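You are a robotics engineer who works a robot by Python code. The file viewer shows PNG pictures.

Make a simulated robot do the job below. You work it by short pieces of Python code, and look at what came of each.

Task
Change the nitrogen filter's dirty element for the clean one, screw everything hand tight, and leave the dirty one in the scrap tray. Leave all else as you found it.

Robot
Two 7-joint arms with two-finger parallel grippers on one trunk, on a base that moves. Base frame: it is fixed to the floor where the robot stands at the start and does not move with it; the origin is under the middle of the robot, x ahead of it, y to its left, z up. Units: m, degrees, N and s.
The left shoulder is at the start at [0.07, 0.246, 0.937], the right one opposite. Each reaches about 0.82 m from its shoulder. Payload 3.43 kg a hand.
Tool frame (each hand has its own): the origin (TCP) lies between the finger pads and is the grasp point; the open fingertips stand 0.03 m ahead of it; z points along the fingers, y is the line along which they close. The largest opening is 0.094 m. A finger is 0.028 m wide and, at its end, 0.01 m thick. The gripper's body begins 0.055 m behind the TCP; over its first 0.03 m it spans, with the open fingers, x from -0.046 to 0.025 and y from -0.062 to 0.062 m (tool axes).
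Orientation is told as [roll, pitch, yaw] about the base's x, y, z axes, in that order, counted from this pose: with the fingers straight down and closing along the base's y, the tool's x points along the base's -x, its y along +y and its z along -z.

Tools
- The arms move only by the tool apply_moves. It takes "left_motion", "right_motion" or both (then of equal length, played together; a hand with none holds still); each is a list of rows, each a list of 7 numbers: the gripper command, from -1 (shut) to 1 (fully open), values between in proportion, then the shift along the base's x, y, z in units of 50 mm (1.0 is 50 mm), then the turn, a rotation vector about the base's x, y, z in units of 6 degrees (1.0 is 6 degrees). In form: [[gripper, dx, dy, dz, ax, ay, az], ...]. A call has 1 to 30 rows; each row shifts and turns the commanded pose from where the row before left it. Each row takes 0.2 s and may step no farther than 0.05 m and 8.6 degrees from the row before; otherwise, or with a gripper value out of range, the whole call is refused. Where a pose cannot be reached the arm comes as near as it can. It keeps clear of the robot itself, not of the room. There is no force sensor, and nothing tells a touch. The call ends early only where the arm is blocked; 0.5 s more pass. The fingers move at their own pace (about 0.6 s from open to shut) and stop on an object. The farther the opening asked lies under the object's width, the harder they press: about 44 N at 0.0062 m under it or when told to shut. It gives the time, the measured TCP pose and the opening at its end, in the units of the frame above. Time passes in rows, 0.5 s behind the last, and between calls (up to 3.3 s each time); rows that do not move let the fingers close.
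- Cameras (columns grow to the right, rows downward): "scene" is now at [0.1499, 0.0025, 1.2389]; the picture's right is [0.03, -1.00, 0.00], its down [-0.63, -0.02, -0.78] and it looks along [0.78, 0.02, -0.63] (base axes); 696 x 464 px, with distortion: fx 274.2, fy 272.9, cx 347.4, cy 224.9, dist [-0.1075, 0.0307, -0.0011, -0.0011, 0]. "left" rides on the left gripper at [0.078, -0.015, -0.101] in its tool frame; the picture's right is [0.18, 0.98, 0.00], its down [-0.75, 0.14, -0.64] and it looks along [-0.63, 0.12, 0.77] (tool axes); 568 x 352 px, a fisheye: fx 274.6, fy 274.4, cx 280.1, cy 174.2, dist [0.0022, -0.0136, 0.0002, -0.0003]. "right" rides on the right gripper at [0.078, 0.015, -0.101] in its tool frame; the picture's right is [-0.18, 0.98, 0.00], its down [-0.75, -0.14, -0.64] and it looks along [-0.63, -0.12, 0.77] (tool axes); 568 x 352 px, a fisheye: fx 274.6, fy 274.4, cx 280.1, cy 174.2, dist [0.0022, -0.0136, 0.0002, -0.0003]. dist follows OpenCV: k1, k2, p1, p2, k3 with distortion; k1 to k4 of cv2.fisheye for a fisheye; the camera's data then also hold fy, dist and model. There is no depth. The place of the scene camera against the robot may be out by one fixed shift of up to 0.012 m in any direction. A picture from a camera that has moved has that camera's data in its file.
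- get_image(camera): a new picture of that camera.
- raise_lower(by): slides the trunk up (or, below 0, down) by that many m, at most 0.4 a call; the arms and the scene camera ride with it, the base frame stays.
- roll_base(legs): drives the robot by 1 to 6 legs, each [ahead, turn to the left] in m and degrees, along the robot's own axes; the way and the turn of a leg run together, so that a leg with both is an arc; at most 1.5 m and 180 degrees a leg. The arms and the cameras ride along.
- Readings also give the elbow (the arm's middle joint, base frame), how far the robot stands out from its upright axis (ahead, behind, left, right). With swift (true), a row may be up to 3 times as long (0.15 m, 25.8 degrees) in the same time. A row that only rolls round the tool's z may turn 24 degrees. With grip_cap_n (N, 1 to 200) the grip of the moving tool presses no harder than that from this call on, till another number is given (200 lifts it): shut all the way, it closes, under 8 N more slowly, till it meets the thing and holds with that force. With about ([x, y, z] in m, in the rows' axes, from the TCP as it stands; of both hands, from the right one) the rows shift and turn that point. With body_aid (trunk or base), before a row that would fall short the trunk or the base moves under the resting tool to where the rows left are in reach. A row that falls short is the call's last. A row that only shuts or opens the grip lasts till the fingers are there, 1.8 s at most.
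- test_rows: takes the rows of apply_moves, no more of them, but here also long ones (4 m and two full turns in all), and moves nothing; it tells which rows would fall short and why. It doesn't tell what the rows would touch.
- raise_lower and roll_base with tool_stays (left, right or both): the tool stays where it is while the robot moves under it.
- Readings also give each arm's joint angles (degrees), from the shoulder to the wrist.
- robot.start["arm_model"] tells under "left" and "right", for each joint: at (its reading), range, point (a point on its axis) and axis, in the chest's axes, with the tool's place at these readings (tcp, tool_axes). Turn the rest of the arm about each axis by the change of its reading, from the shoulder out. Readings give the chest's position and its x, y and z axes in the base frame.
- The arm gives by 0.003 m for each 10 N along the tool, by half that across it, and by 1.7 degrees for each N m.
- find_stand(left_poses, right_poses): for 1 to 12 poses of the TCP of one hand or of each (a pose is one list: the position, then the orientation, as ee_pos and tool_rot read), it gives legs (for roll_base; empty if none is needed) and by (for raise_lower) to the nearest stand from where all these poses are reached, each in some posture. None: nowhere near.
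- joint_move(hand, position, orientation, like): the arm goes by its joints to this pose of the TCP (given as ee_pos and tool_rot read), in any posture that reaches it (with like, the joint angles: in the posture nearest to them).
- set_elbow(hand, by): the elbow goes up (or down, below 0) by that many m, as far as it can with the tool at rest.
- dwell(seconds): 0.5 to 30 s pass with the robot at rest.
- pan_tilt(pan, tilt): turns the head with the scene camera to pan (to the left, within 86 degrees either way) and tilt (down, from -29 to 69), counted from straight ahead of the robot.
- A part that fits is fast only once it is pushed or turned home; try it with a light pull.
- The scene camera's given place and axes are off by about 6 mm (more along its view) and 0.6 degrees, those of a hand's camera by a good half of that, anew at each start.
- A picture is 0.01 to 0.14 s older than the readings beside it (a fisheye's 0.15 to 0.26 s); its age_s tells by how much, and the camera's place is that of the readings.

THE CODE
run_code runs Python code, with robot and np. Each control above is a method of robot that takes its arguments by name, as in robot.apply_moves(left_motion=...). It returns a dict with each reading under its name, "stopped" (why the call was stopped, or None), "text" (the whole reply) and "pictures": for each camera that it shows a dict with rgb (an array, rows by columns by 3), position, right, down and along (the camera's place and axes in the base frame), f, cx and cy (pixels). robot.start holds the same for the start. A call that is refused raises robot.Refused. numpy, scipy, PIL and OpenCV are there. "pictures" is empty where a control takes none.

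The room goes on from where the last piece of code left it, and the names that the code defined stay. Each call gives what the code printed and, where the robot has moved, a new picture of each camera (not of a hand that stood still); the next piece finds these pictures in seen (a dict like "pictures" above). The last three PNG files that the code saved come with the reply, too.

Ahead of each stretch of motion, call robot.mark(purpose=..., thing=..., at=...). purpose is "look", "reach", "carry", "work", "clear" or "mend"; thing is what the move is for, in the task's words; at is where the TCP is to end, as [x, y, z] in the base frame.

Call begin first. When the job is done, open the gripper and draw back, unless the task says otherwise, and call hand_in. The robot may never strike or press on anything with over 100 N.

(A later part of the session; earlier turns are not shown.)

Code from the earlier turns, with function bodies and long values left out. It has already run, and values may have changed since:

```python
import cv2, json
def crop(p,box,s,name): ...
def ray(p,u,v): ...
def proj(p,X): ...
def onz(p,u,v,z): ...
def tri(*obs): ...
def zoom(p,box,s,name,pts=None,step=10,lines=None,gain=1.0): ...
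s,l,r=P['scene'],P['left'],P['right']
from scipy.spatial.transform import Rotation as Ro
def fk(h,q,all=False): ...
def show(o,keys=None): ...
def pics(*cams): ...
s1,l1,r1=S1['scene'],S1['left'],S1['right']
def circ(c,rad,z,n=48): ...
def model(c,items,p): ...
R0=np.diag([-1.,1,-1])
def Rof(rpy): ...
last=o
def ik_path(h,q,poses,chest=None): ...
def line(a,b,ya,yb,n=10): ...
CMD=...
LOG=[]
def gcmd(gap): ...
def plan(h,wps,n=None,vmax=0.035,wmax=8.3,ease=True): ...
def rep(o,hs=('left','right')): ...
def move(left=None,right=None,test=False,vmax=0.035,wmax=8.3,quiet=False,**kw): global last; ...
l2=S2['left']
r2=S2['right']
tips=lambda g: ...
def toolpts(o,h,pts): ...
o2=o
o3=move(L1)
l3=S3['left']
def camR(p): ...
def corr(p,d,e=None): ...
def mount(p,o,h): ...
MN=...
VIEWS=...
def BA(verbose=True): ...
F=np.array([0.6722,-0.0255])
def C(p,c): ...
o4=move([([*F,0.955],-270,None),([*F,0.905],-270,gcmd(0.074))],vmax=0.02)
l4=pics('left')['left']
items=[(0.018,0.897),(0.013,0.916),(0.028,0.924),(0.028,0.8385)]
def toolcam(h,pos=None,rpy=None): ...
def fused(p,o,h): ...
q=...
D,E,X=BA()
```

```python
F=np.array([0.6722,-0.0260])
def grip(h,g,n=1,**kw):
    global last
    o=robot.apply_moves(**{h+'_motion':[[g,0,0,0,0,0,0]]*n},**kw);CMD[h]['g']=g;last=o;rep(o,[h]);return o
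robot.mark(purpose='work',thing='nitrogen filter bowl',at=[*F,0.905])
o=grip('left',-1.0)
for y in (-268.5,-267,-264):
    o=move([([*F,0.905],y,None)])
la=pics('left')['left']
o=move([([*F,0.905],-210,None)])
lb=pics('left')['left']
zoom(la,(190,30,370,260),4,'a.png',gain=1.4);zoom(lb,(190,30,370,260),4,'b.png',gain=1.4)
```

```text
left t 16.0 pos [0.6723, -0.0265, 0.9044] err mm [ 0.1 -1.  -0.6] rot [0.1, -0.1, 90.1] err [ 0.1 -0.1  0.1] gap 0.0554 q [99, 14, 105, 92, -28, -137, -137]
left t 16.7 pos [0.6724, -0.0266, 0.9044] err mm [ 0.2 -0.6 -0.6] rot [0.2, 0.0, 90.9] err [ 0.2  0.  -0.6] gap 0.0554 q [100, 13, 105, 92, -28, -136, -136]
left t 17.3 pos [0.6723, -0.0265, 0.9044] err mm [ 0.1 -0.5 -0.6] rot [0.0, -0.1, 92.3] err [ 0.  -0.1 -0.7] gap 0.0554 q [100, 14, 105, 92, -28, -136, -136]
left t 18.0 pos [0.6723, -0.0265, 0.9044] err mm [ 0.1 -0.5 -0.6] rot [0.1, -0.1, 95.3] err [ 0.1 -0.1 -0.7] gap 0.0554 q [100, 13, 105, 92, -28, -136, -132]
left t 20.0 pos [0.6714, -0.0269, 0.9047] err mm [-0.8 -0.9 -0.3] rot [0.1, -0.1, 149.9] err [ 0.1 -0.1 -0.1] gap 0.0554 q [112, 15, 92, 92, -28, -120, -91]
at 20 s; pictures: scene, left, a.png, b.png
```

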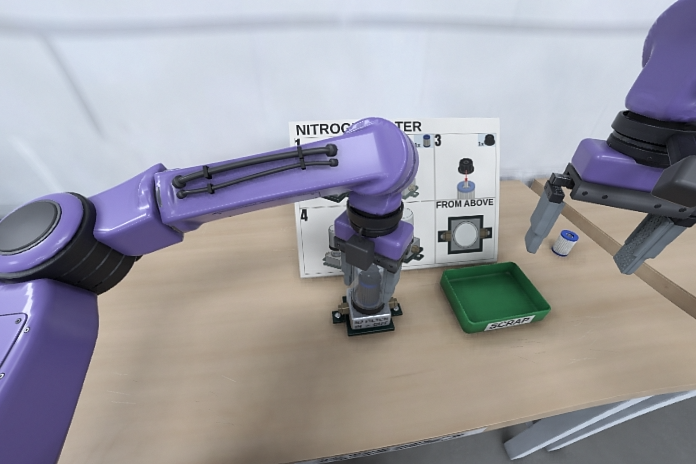

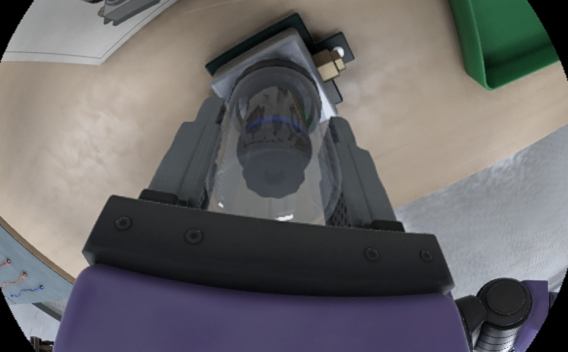

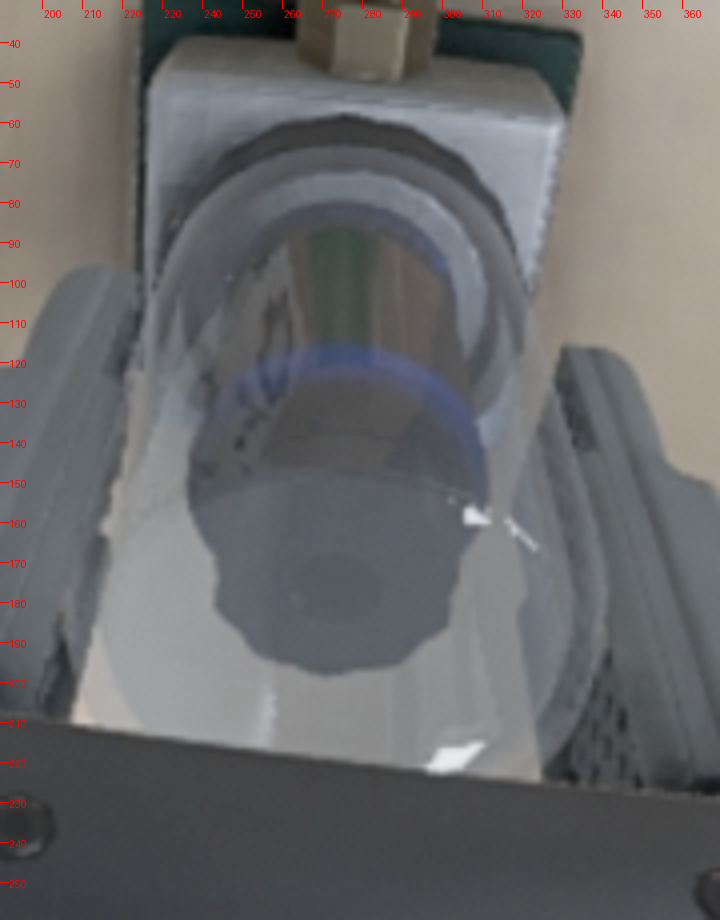

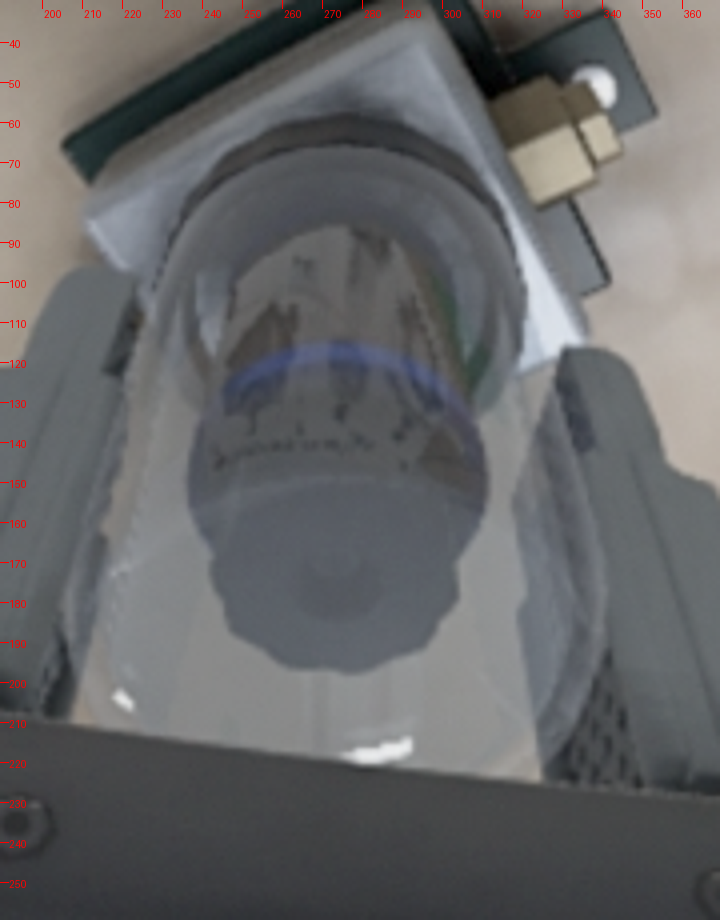

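```python
g=robot.get_image(camera='left');lc=g['pictures']['left']
print(g.keys(),lb['age_s'],lc['age_s'],seen['left']['age_s'],o['pictures'].keys())
def shift(a,b,box):
    A=cv2.cvtColor(a['rgb'],cv2.COLOR_RGB2GRAY)[box[1]:box[3],box[0]:box[2]].astype(np.float32)
    B=cv2.cvtColor(b['rgb'],cv2.COLOR_RGB2GRAY)[box[1]:box[3],box[0]:box[2]].astype(np.float32)
    return np.round(cv2.phaseCorrelate(A,B,cv2.createHanningWindow(A.shape[::-1],cv2.CV_32F))[0],2),np.abs(A-B).mean().round(2)
for b in (lc,seen['left'],o['pictures']['left']): print(shift(lb,b,(430,0,540,100)),shift(lb,b,(200,5,360,90)))
print(shift(l4,o4['pictures']['left'],(200,5,360,90)),shift(l4,la,(200,5,360,90)))
print(shift(l3,o3['pictures']['left'],(200,5,360,150)),shift(l2,o2['pictures']['left'],(240,5,360,150)))
```

```text
dict_keys(['stopped', 'text', 'taken', 'pictures']) 0.218 0.218 0.218 dict_keys([])
Traceback (most recent call last):
  File "code20", line 8, in <module>
    for b in (lc,seen['left'],o['pictures']['left']): print(shift(lb,b,(430,0,540,100)),shift(lb,b,(200,5,360,90)))
                              ~~~~~~~~~~~~~^^^^^^^^
KeyError: 'left'
at 20 s; pictures: none, as the robot has not moved
```

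```python
for b in (lc,seen['left']): print(shift(lb,b,(430,0,540,100)),shift(lb,b,(200,5,360,90)),b['position'],lb['position'])
print(shift(l4,la,(200,5,360,90)),l4['age_s'],la['age_s'],l3['age_s'],l2['age_s'])
print(l4['position'],la['position'])
zoom(l4,(215,25,335,135),7,'a.png',gain=1.4);zoom(la,(215,25,335,135),7,'b.png',gain=1.4)
```

```text
(array([-0.03,  0.01]), np.float32(5.64)) (array([-0.04, -0.03]), np.float32(5.31)) [ 0.7457 -0.0512  1.0042] [ 0.7457 -0.0512  1.0042]
(array([0.  , 0.03]), np.float32(3.97)) (array([-0.  , -0.04]), np.float32(3.75)) [ 0.7457 -0.0512  1.0042] [ 0.7457 -0.0512  1.0042]
(array([1.61, 1.47]), np.float32(12.72)) 0.21 0.222 0.196 0.22
[ 0.6875 -0.1033  1.0035] [ 0.6943 -0.1005  1.0046]
at 20 s; pictures: a.png, b.png
```

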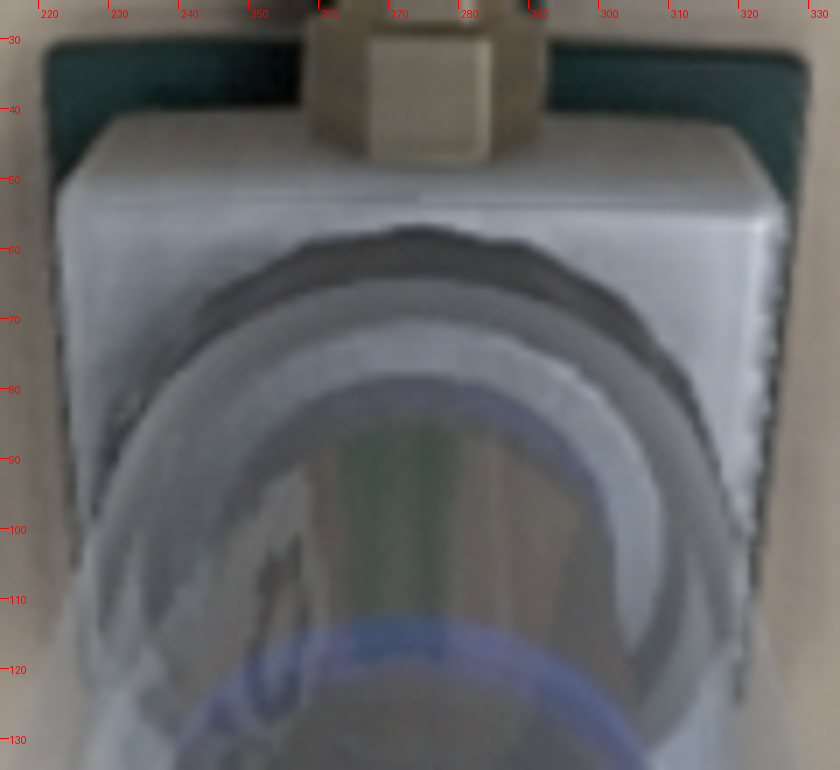

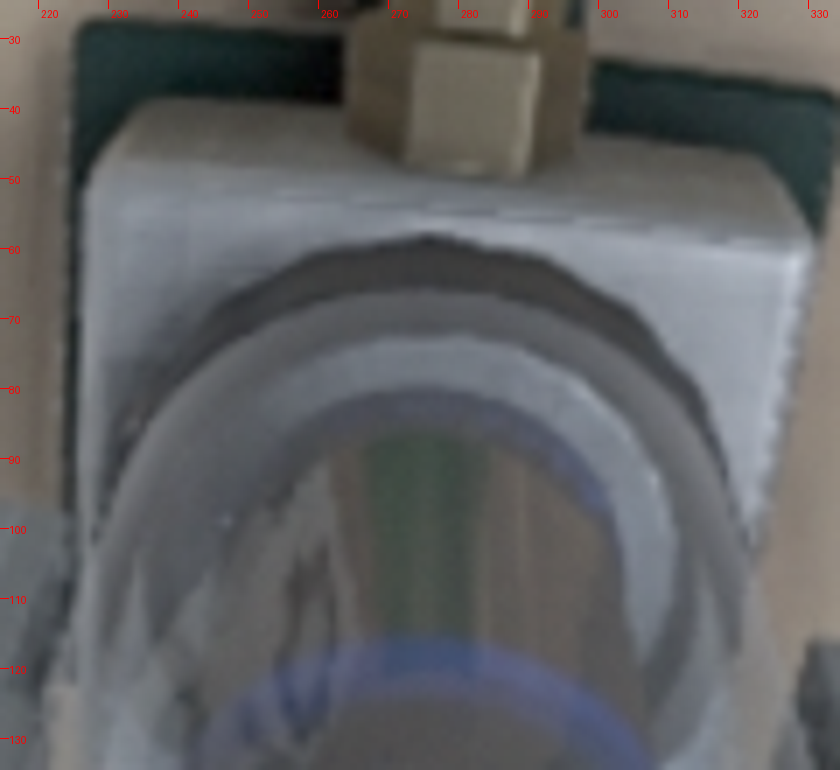

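```python
def do(h,rows,quiet=False,**kw):
    global last
    o=robot.apply_moves(**{h+'_motion':rows},**kw);last=o
    LOG.append(({h:{k:np.copy(v) for k,v in CMD[h].items()}},{k:v for k,v in o.items() if k!='pictures'}))
    if not quiet or o['stopped']: rep(o,[h])
    return o
def turn(h,deg,dz=0,step=18,g=None,pre=None,post=None,settle=0,**kw):
    """roll about the vertical; the rise dz goes into the first (slow) row"""
    g=CMD[h]['g'] if g is None else g
    rows=list(pre or []);sg=np.sign(deg);rest=abs(deg)
    if dz:
        a=min(8,rest);rows.append([g,0,0,dz/0.05,0,0,sg*a/6]);rest-=a
    if rest>0:
        n=int(np.ceil(rest/step));rows+=[[g,0,0,0,0,0,sg*rest/n/6]]*n
    rows+=[[g,0,0,0,0,0,0]]*settle+list(post or [])
    rows=[[float(x) for x in r_] for r_ in rows]
    old={k:np.copy(v) for k,v in CMD[h].items()}
    CMD[h]['p']=CMD[h]['p']+[0,0,dz];CMD[h]['rpy']=CMD[h]['rpy']+[0,0,deg];CMD[h]['g']=rows[-1][0]
    try: return do(h,rows,**kw)
    except robot.Refused: CMD[h]=old;CMD[h]['g']=float(old['g']);raise
o=turn('left',125,dz=0.0015)
o=turn('left',125,dz=0.0007,settle=1)
print([x for x in o['text'].split('\n') if 'allow' in x])
ld=pics('left')['left'];zoom(ld,(190,30,370,260),4,'a.png',gain=1.4)
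```

```text
left t 22.3 pos [0.6717, -0.0272, 0.9052] err mm [-0.5 -1.2 -1.3] rot [0.1, 0.0, -84.7] err [0.1 0.  0.3] gap 0.0554 q [139, 9, 63, 92, -13, -92, 8]
left t 24.5 pos [0.6736, -0.0258, 0.9059] err mm [ 1.4  0.2 -1.3] rot [0.1, -0.1, 40.1] err [ 0.1 -0.1  0.1] gap 0.0554 q [158, -6, 41, 92, 12, -81, 108]
["left joints allow a turn about the tool's z of: [360.0, -60.0]"]
at 24 s; pictures: scene, left, a.png
```

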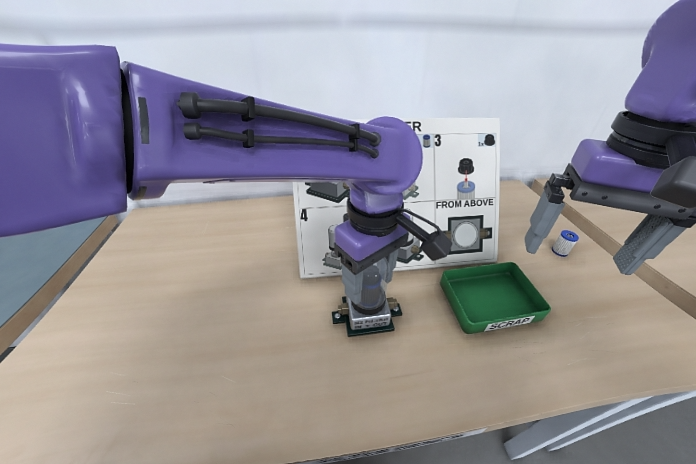

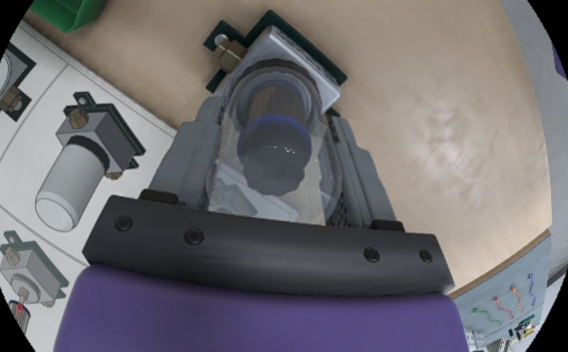

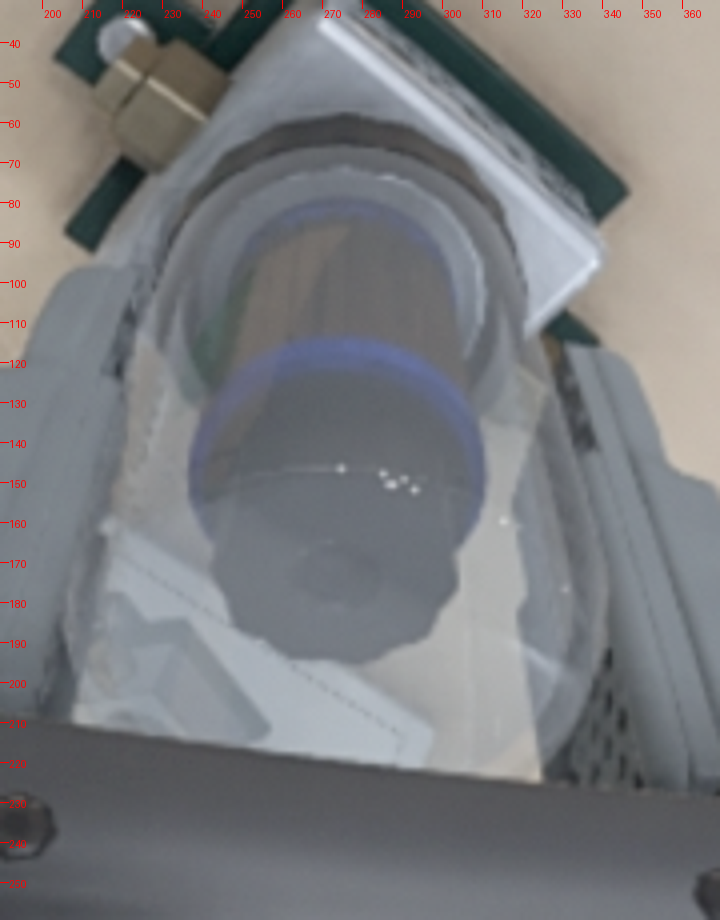

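```python
def regrip(h,deg,gap,dz=0,g=-1.0,**kw):
    go=gcmd(gap);n=int(np.ceil(abs(deg)/23.9))
    rows=[[go,0,0,0,0,0,0]]
    rest=deg
    if dz: 
        a=np.sign(deg)*8;rows.append([go,0,0,dz/0.05,0,0,a/6]);rest-=a;n=int(np.ceil(abs(rest)/23.9))
    rows+=[[go,0,0,0,0,0,rest/n/6]]*n+[[go,0,0,0,0,0,0],[g,0,0,0,0,0,0]]
    rows=[[float(x) for x in r_] for r_ in rows]
    CMD[h]['p']=CMD[h]['p']+[0,0,dz];CMD[h]['rpy']=CMD[h]['rpy']+[0,0,deg];CMD[h]['g']=g
    return do(h,rows,**kw)
TOT=310
o=regrip('left',-310,0.068,dz=-0.0007)
z0=o['left_ee_pos'][2]
for i,dz in enumerate((0.0025,0.0005,0.0005)):
    o=turn('left',103.33,dz=dz);TOT+=103.33;print(round(TOT),'rise',round(o['left_ee_pos'][2]-z0,4))
    if o['stopped'] or o['left_ee_pos'][2]-CMD['left']['p'][2]>-0.001: break
ld=pics('left')['left'];zoom(ld,(190,30,370,260),4,'a.png',gain=1.4)
```

```text
left t 29.2 pos [0.6723, -0.0255, 0.9057] err mm [ 0.1  0.5 -0.8] rot [-0.2, -0.2, 89.8] err [-0.2 -0.2 -0.2] gap 0.0553 q [97, 12, 109, 92, -27, -142, -133]
left t 31.3 pos [0.6718, -0.0276, 0.9066] err mm [-0.4 -1.6 -2.4] rot [0.0, -0.2, -166.9] err [ 0.  -0.2 -0.2] gap 0.0553 q [118, 15, 85, 92, -26, -112, -54]
413 rise 0.0009
left t 33.3 pos [0.6736, -0.0266, 0.908] err mm [ 1.4 -0.6 -1.5] rot [0.1, -0.2, -63.6] err [ 0.1 -0.2 -0.3] gap 0.0553 q [141, 8, 61, 92, -12, -91, 27]
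517 rise 0.0023
left t 35.3 pos [0.6717, -0.0261, 0.9078] err mm [-0.5 -0.1 -2.2] rot [-0.1, 0.0, 39.8] err [-0.1  0.  -0.2] gap 0.0549 q [159, -6, 41, 92, 13, -81, 107]
620 rise 0.0021
at 35 s; pictures: scene, a.png
```

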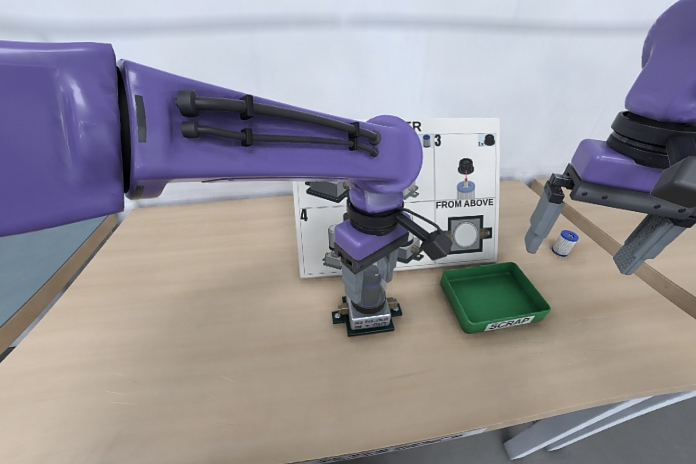

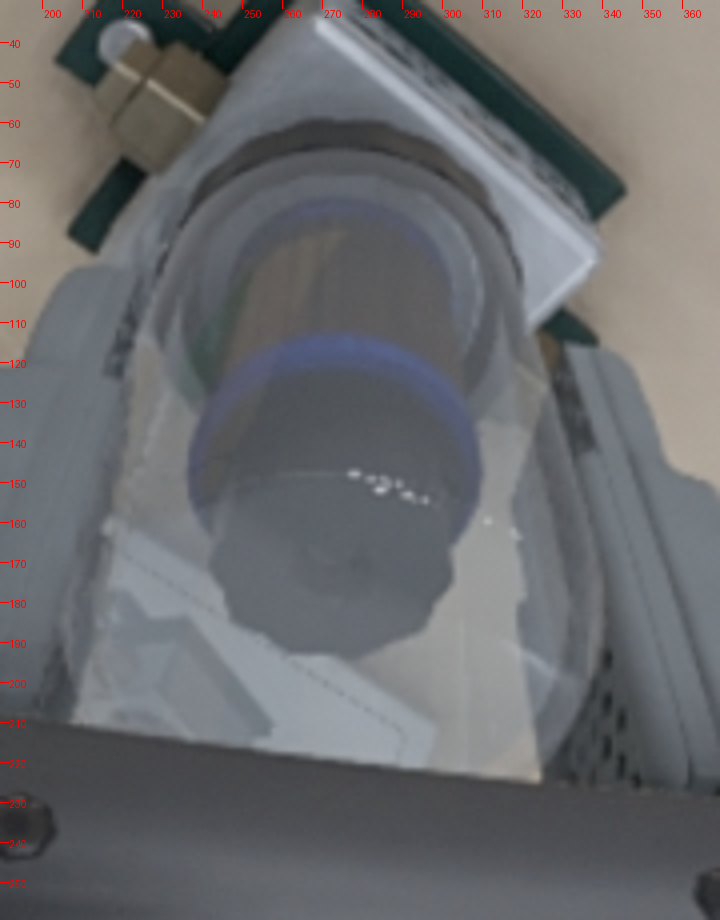

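```python
o=regrip('left',-310,0.068,dz=-0.0013)
z0=o['left_ee_pos'][2];seq=[]
for i,dz in enumerate((0.003,0.0006,0.0006)):
    o=turn('left',103.33,dz=dz);TOT+=103.33;print(round(TOT),'rise',round(o['left_ee_pos'][2]-z0,4))
    p_=pics('left')['left'];seq.append(p_);print('cam z',p_['position'][2]-0.0997)
    if o['stopped'] or (o['left_ee_pos'][2]+p_['position'][2]-0.0997)/2-CMD['left']['p'][2]>-0.0011: break
zoom(np.hstack([q['rgb'][30:260,190:370] for q in seq]),(0,0,180*len(seq),230),3,'a.png',gain=1.4,step=1000)
```

```text
left t 40.0 pos [0.6728, -0.0265, 0.9078] err mm [ 0.6 -0.5 -0.9] rot [0.0, -0.2, 89.9] err [ 0.  -0.2 -0.1] gap 0.0552 q [97, 12, 108, 91, -26, -142, -133]
left t 42.1 pos [0.6728, -0.0262, 0.9083] err mm [ 0.6 -0.2 -3.4] rot [0.0, -0.2, -166.9] err [ 0.  -0.2 -0.2] gap 0.0552 q [120, 15, 84, 91, -25, -112, -55]
723 rise 0.0005
cam z 0.9099
left t 44.1 pos [0.6723, -0.0256, 0.9091] err mm [ 0.1  0.4 -3.2] rot [0.0, -0.2, -63.7] err [ 0.  -0.2 -0.3] gap 0.0552 q [142, 8, 60, 92, -10, -91, 26]
827 rise 0.0013
cam z 0.9095000000000001
left t 46.1 pos [0.6721, -0.0268, 0.9089] err mm [-0.1 -0.8 -4. ] rot [0.0, -0.2, 39.8] err [ 0.  -0.2 -0.2] gap 0.0552 q [159, -6, 41, 92, 13, -81, 107]
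930 rise 0.0011
cam z 0.9089999999999999
at 46 s; pictures: scene, a.png
```

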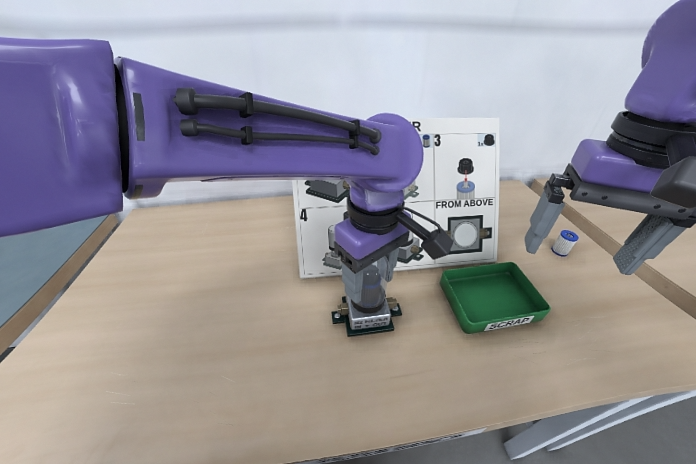

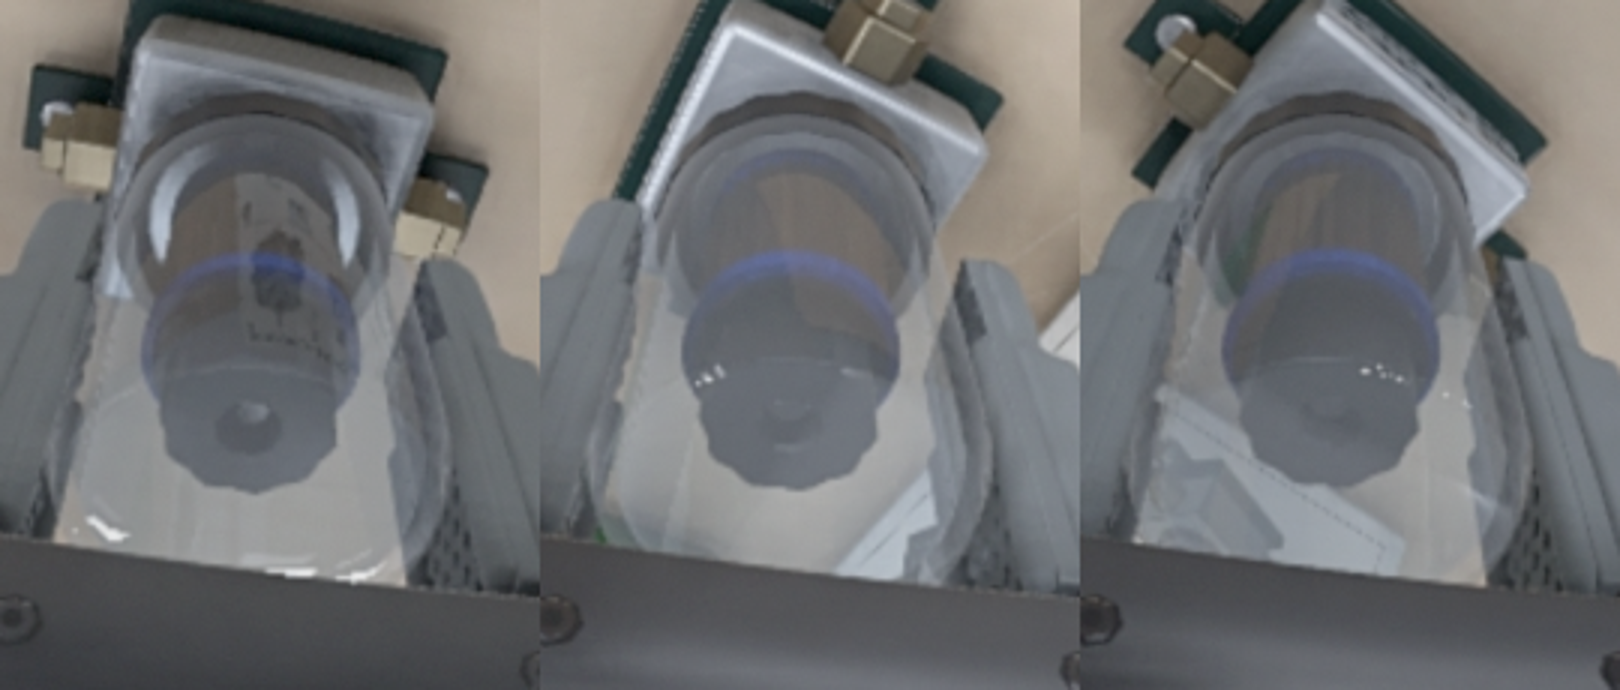

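```python
def stroke_off(h,gap,zgrip,back=310,parts=3,dzs=(0.003,0.0005,0.0005),thr=-0.0012,**kw):
    global TOT
    if back: o=regrip(h,-back,gap,dz=zgrip-CMD[h]['p'][2],**kw)
    seq=[];free=False
    for dz in dzs:
        o=turn(h,310/parts,dz=dz);TOT+=310/parts
        p_=pics(h)[h];seq.append(p_);z=(o[h+'_ee_pos'][2]+p_['position'][2]-0.0997)/2
        print(round(TOT),'z',round(z,4),'cmd',CMD[h]['p'][2].round(4))
        if o['stopped'] or z-CMD[h]['p'][2]>thr: free=True;break
    zoom(np.hstack([q['rgb'][30:260,190:370] for q in seq]),(0,0,180*len(seq),230),3,'a.png',gain=1.4,step=1000)
    return free,seq
print(stroke_off('left',0.068,0.9099)[0])
```

```text
left t 50.6 pos [0.6721, -0.0258, 0.9089] err mm [-0.1  0.2 -1. ] rot [0.0, -0.3, 89.7] err [ 0.  -0.3 -0.3] gap 0.0552 q [97, 12, 109, 92, -27, -142, -133]
left t 52.7 pos [0.6721, -0.0258, 0.9094] err mm [-0.1  0.2 -3.5] rot [-0.2, -0.3, -167.0] err [-0.2 -0.3 -0.3] gap 0.0552 q [119, 15, 84, 91, -25, -112, -55]
1033 z 0.9097 cmd 0.9129
left t 54.7 pos [0.672, -0.0248, 0.9121] err mm [-0.2  1.2 -1.3] rot [-0.2, -0.4, -63.3] err [-0.2 -0.4  0.1] gap 0.0552 q [142, 8, 60, 91, -10, -91, 26]
1137 z 0.9124 cmd 0.9134
True
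at 55 s; pictures: scene, left, a.png
```

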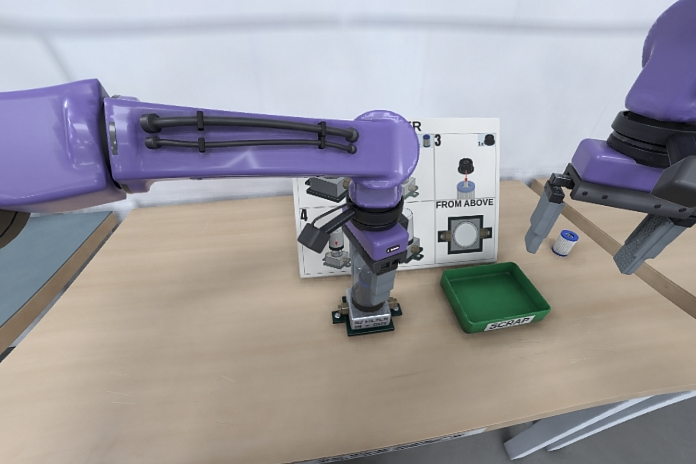

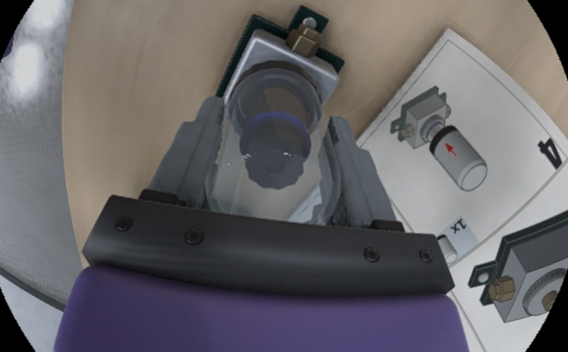

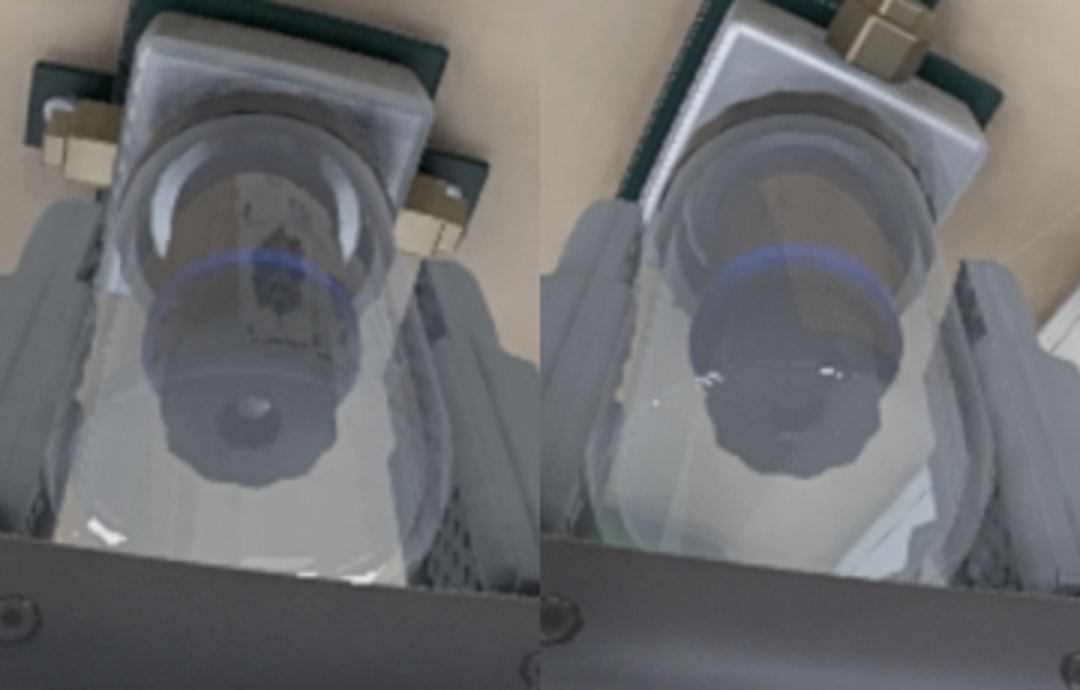

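```python
BOWL=np.array([0.615,0.115]);y0=CMD['left']['rpy'][2]
robot.mark(purpose='carry',thing='nitrogen filter bowl',at=[*BOWL,0.868])
o=move([([*F,0.925],y0,None)],vmax=0.006)
if abs(o['left_ee_pos'][2]-0.925)<0.0025:
    W=[([*F,0.99],y0,None),([F[0]-0.004,F[1]+0.012,1.005],y0-6,None),([0.64,0.06,1.0],y0-40,None),([BOWL[0]+0.002,BOWL[1]-0.005,0.95],y0-75,None),([*BOWL,0.885],y0-100,None),([*BOWL,0.876],y0-100,None),([*BOWL,0.872],y0-100,None),(None,None,None)]
    move(W,test=True,vmax=0.025)
    o=move(W,vmax=0.025)
    S5=pics()
    zoom(S5['scene'],(230,240,410,380),6,'a.png')
    zoom(S5['right'],(440,0,560,75),9,'b.png',gain=1.3)
```

```text
left t 55.5 pos [0.6731, -0.0253, 0.9232] err mm [ 0.9  0.7 -1.8] rot [-0.2, -0.4, -63.3] err [-0.2 -0.4  0.1] gap 0.0552 q [143, 8, 60, 90, -8, -93, 26]
21 rows every row is in reach
left t 60.0 pos [0.6136, 0.1153, 0.8724] err mm [-1.4  0.3  0.4] rot [0.2, -0.1, -163.5] err [ 0.2 -0.1 -0.1] gap 0.0552 q [119, 46, 84, 123, -29, -112, -51]
at 60 s; pictures: scene, left, a.png, b.png
```

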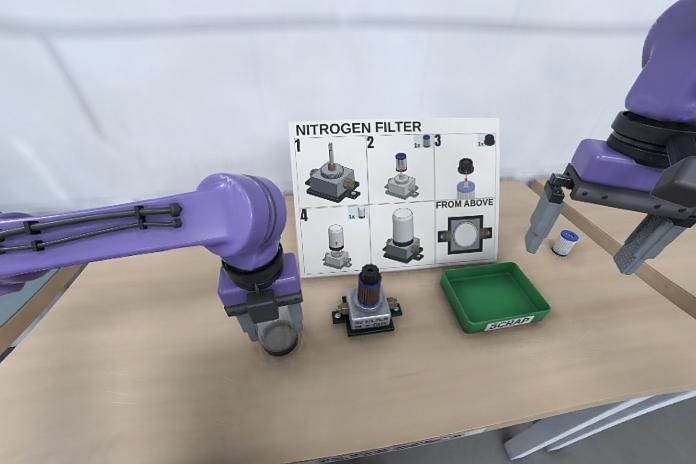

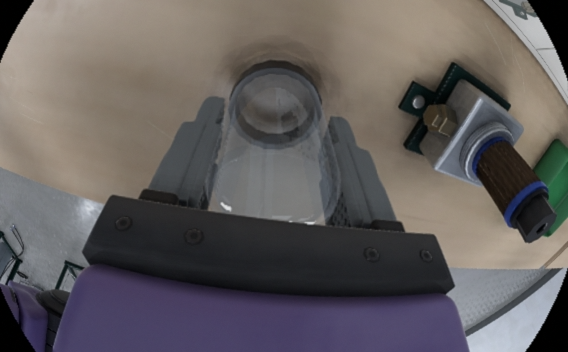

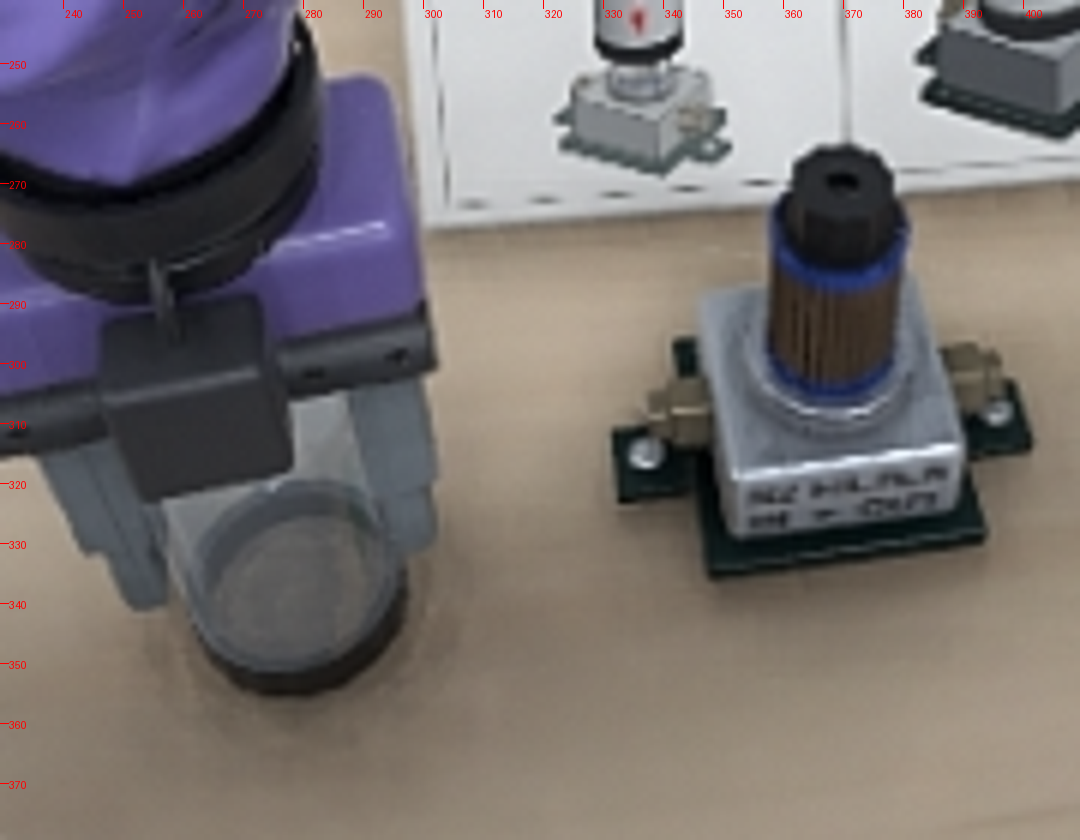

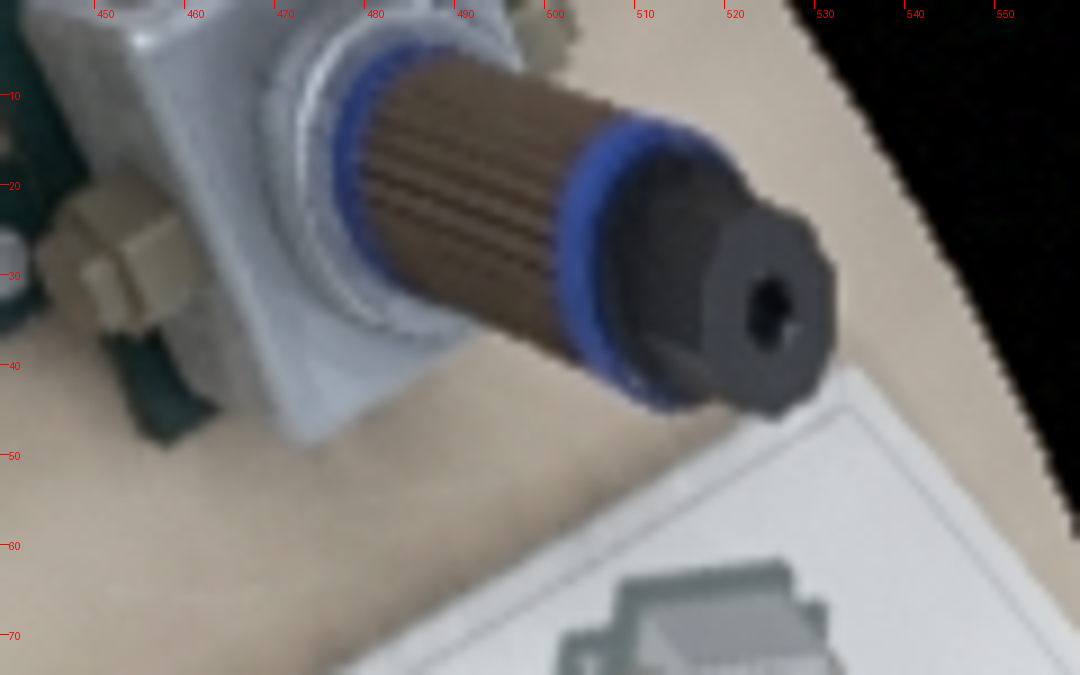

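```python
def zread(o,h):
    p_=pics(h)[h];q,ps,e=fused(p_,o,h);print('  fused',ps.round(4),'err mm',((ps-CMD[h]['p'])*1e3).round(1),e.round(2));return p_,ps
pa,_=zread(o,'left')
o=move([([*BOWL,0.8665],None,None),(None,None,None)],vmax=0.003)
pb,_=zread(o,'left')
zoom(pa,(190,30,370,190),4,'a.png',gain=1.4);zoom(pb,(190,30,370,190),4,'b.png',gain=1.4)
```

```text
fused [0.6137 0.116  0.8725] err mm [-1.3  1.   0.5] [ 1.6000e-01 -1.2000e-01 -1.6348e+02]
left t 60.9 pos [0.6134, 0.1156, 0.868] err mm [-1.6  0.6  1.5] rot [0.2, -0.1, -163.5] err [ 0.2 -0.1 -0.1] gap 0.0552 q [118, 46, 84, 123, -30, -111, -51]
  fused [0.6138 0.1154 0.8681] err mm [-1.2  0.4  1.6] [ 1.8000e-01 -1.1000e-01 -1.6341e+02]
at 61 s; pictures: scene, left, a.png, b.png
```

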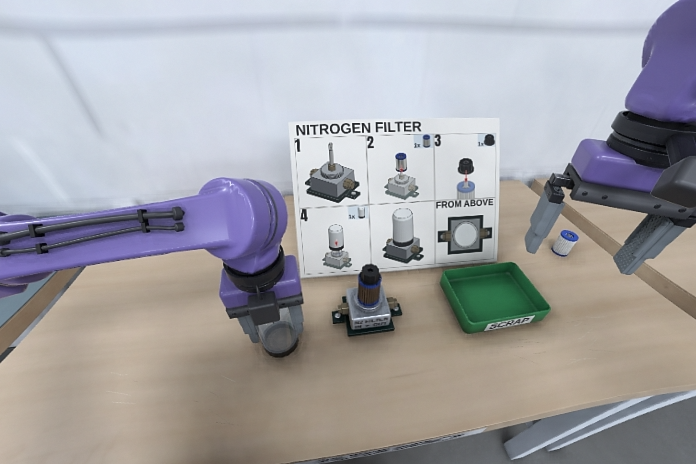

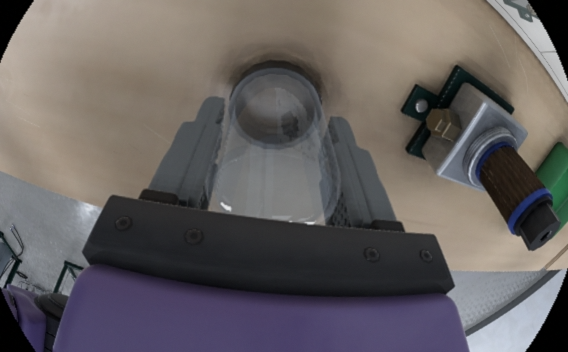

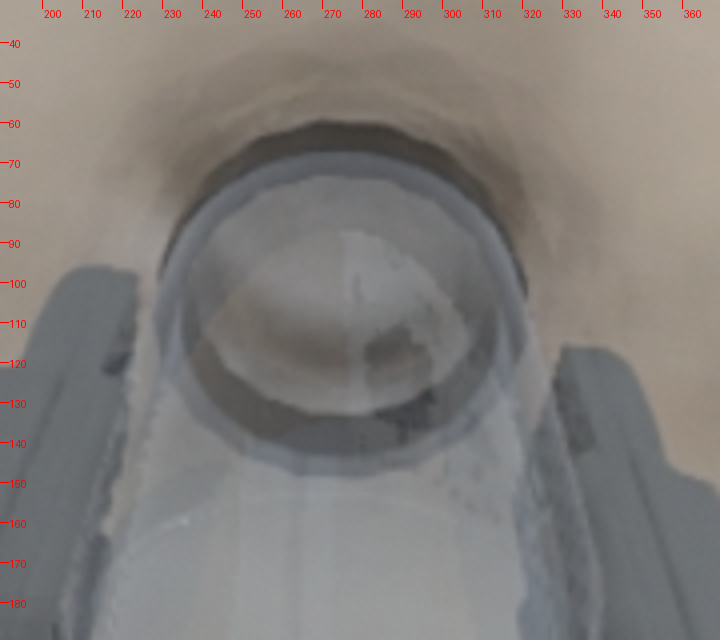

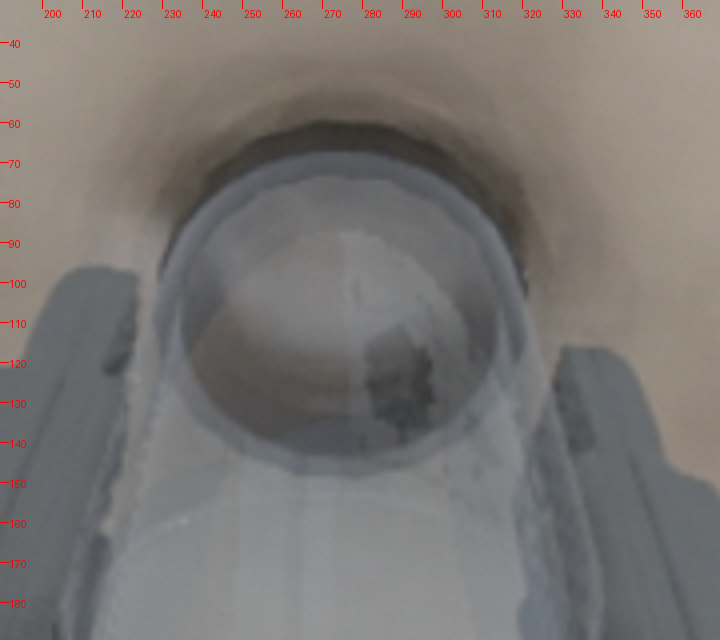

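```python
qb,_,_=fused(pb,o,'left');qb=C(qb,'left');BOWLPOSE=(np.array([0.6137,0.1156,0.868]),CMD['left']['rpy'][2])
items=[(0.0232,0.836),(0.0232,0.846),(0.018,0.846),(0.018,0.893),(0.018,0.897),(0.015,0.8995),(0.013,0.9146)]
zoom(pb,(450,115,568,260),7,'a.png',lines=model(F,items,qb),gain=1.8)
zoom(pb,(490,175,568,260),11,'b.png',gain=2.2)
zoom(S5['right'],(460,0,545,55),12,'c.png',gain=1.8,lines=model(F,items,corr(r2,D['right'],E['r2'])))
```

```text
at 61 s; pictures: a.png, b.png, c.png
```

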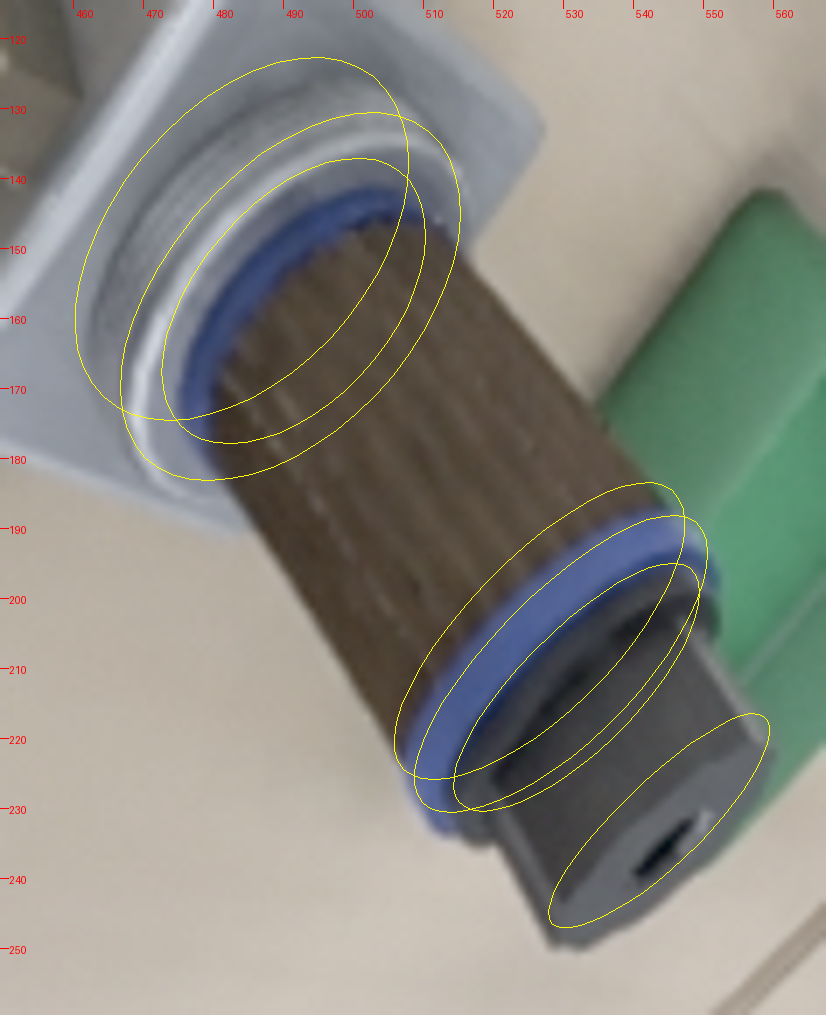

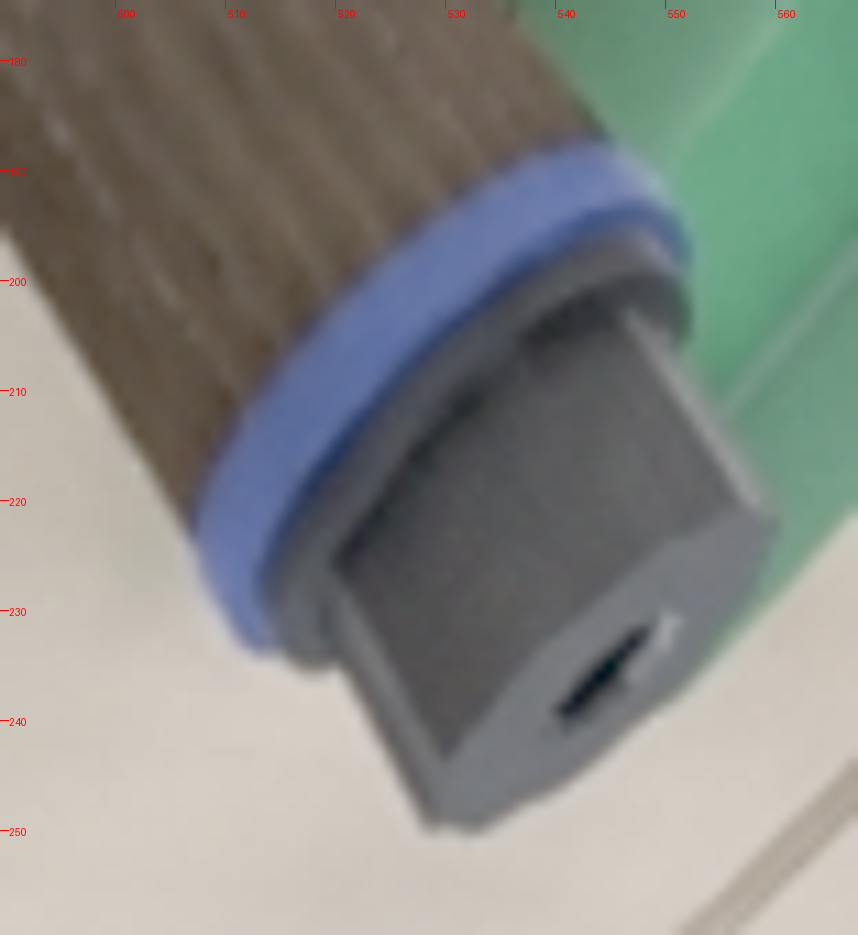

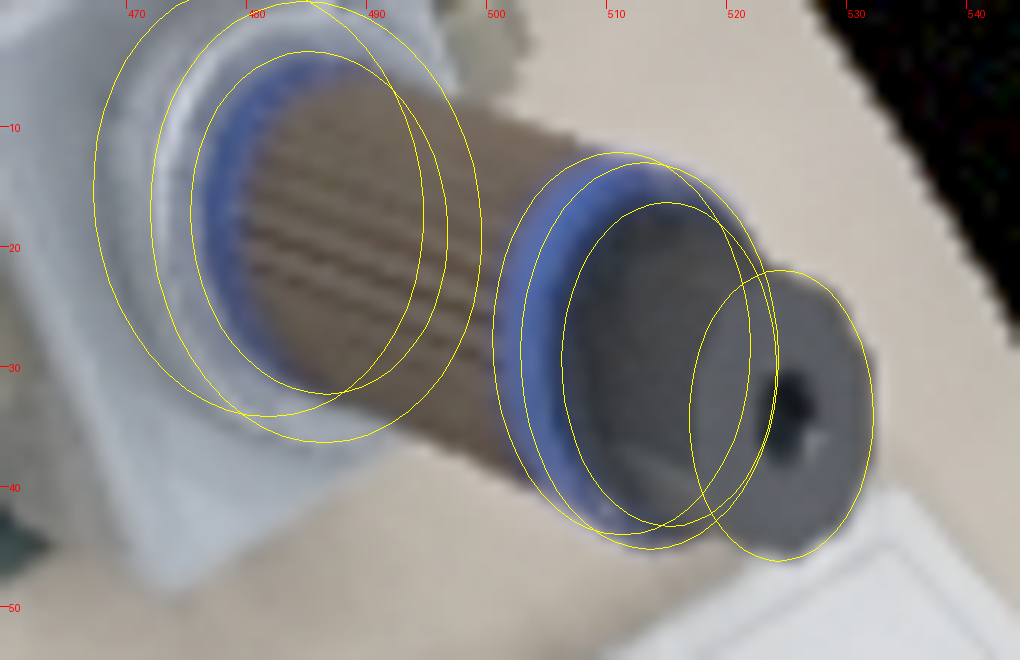

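```python
zoom(pb,(395,55,540,205),7,'a.png',gain=1.4)
zoom(la,(215,25,345,205),6,'b.png',gain=1.5)
for i,(c_,o_) in enumerate(LOG): 
    if i<8: print(i,o_['t'],o_['left_ee_pos'],o_['left_tool_rot'])
```

```text
0 9.4 [0.6544, -0.0001, 1.0054] [0.0, -0.4, -124.9]
1 13.5 [0.6683, -0.0254, 0.9745] [0.1, -0.4, 89.9]
2 15.1 [0.6719, -0.0264, 0.9046] [0.2, 0.0, 90.0]
3 16.7 [0.6724, -0.0266, 0.9044] [0.2, 0.0, 90.9]
4 17.3 [0.6723, -0.0265, 0.9044] [0.0, -0.1, 92.3]
5 18.0 [0.6723, -0.0265, 0.9044] [0.1, -0.1, 95.3]
6 20.0 [0.6714, -0.0269, 0.9047] [0.1, -0.1, 149.9]
7 22.3 [0.6717, -0.0272, 0.9052] [0.1, 0.0, -84.7]
at 61 s; pictures: a.png, b.png
```

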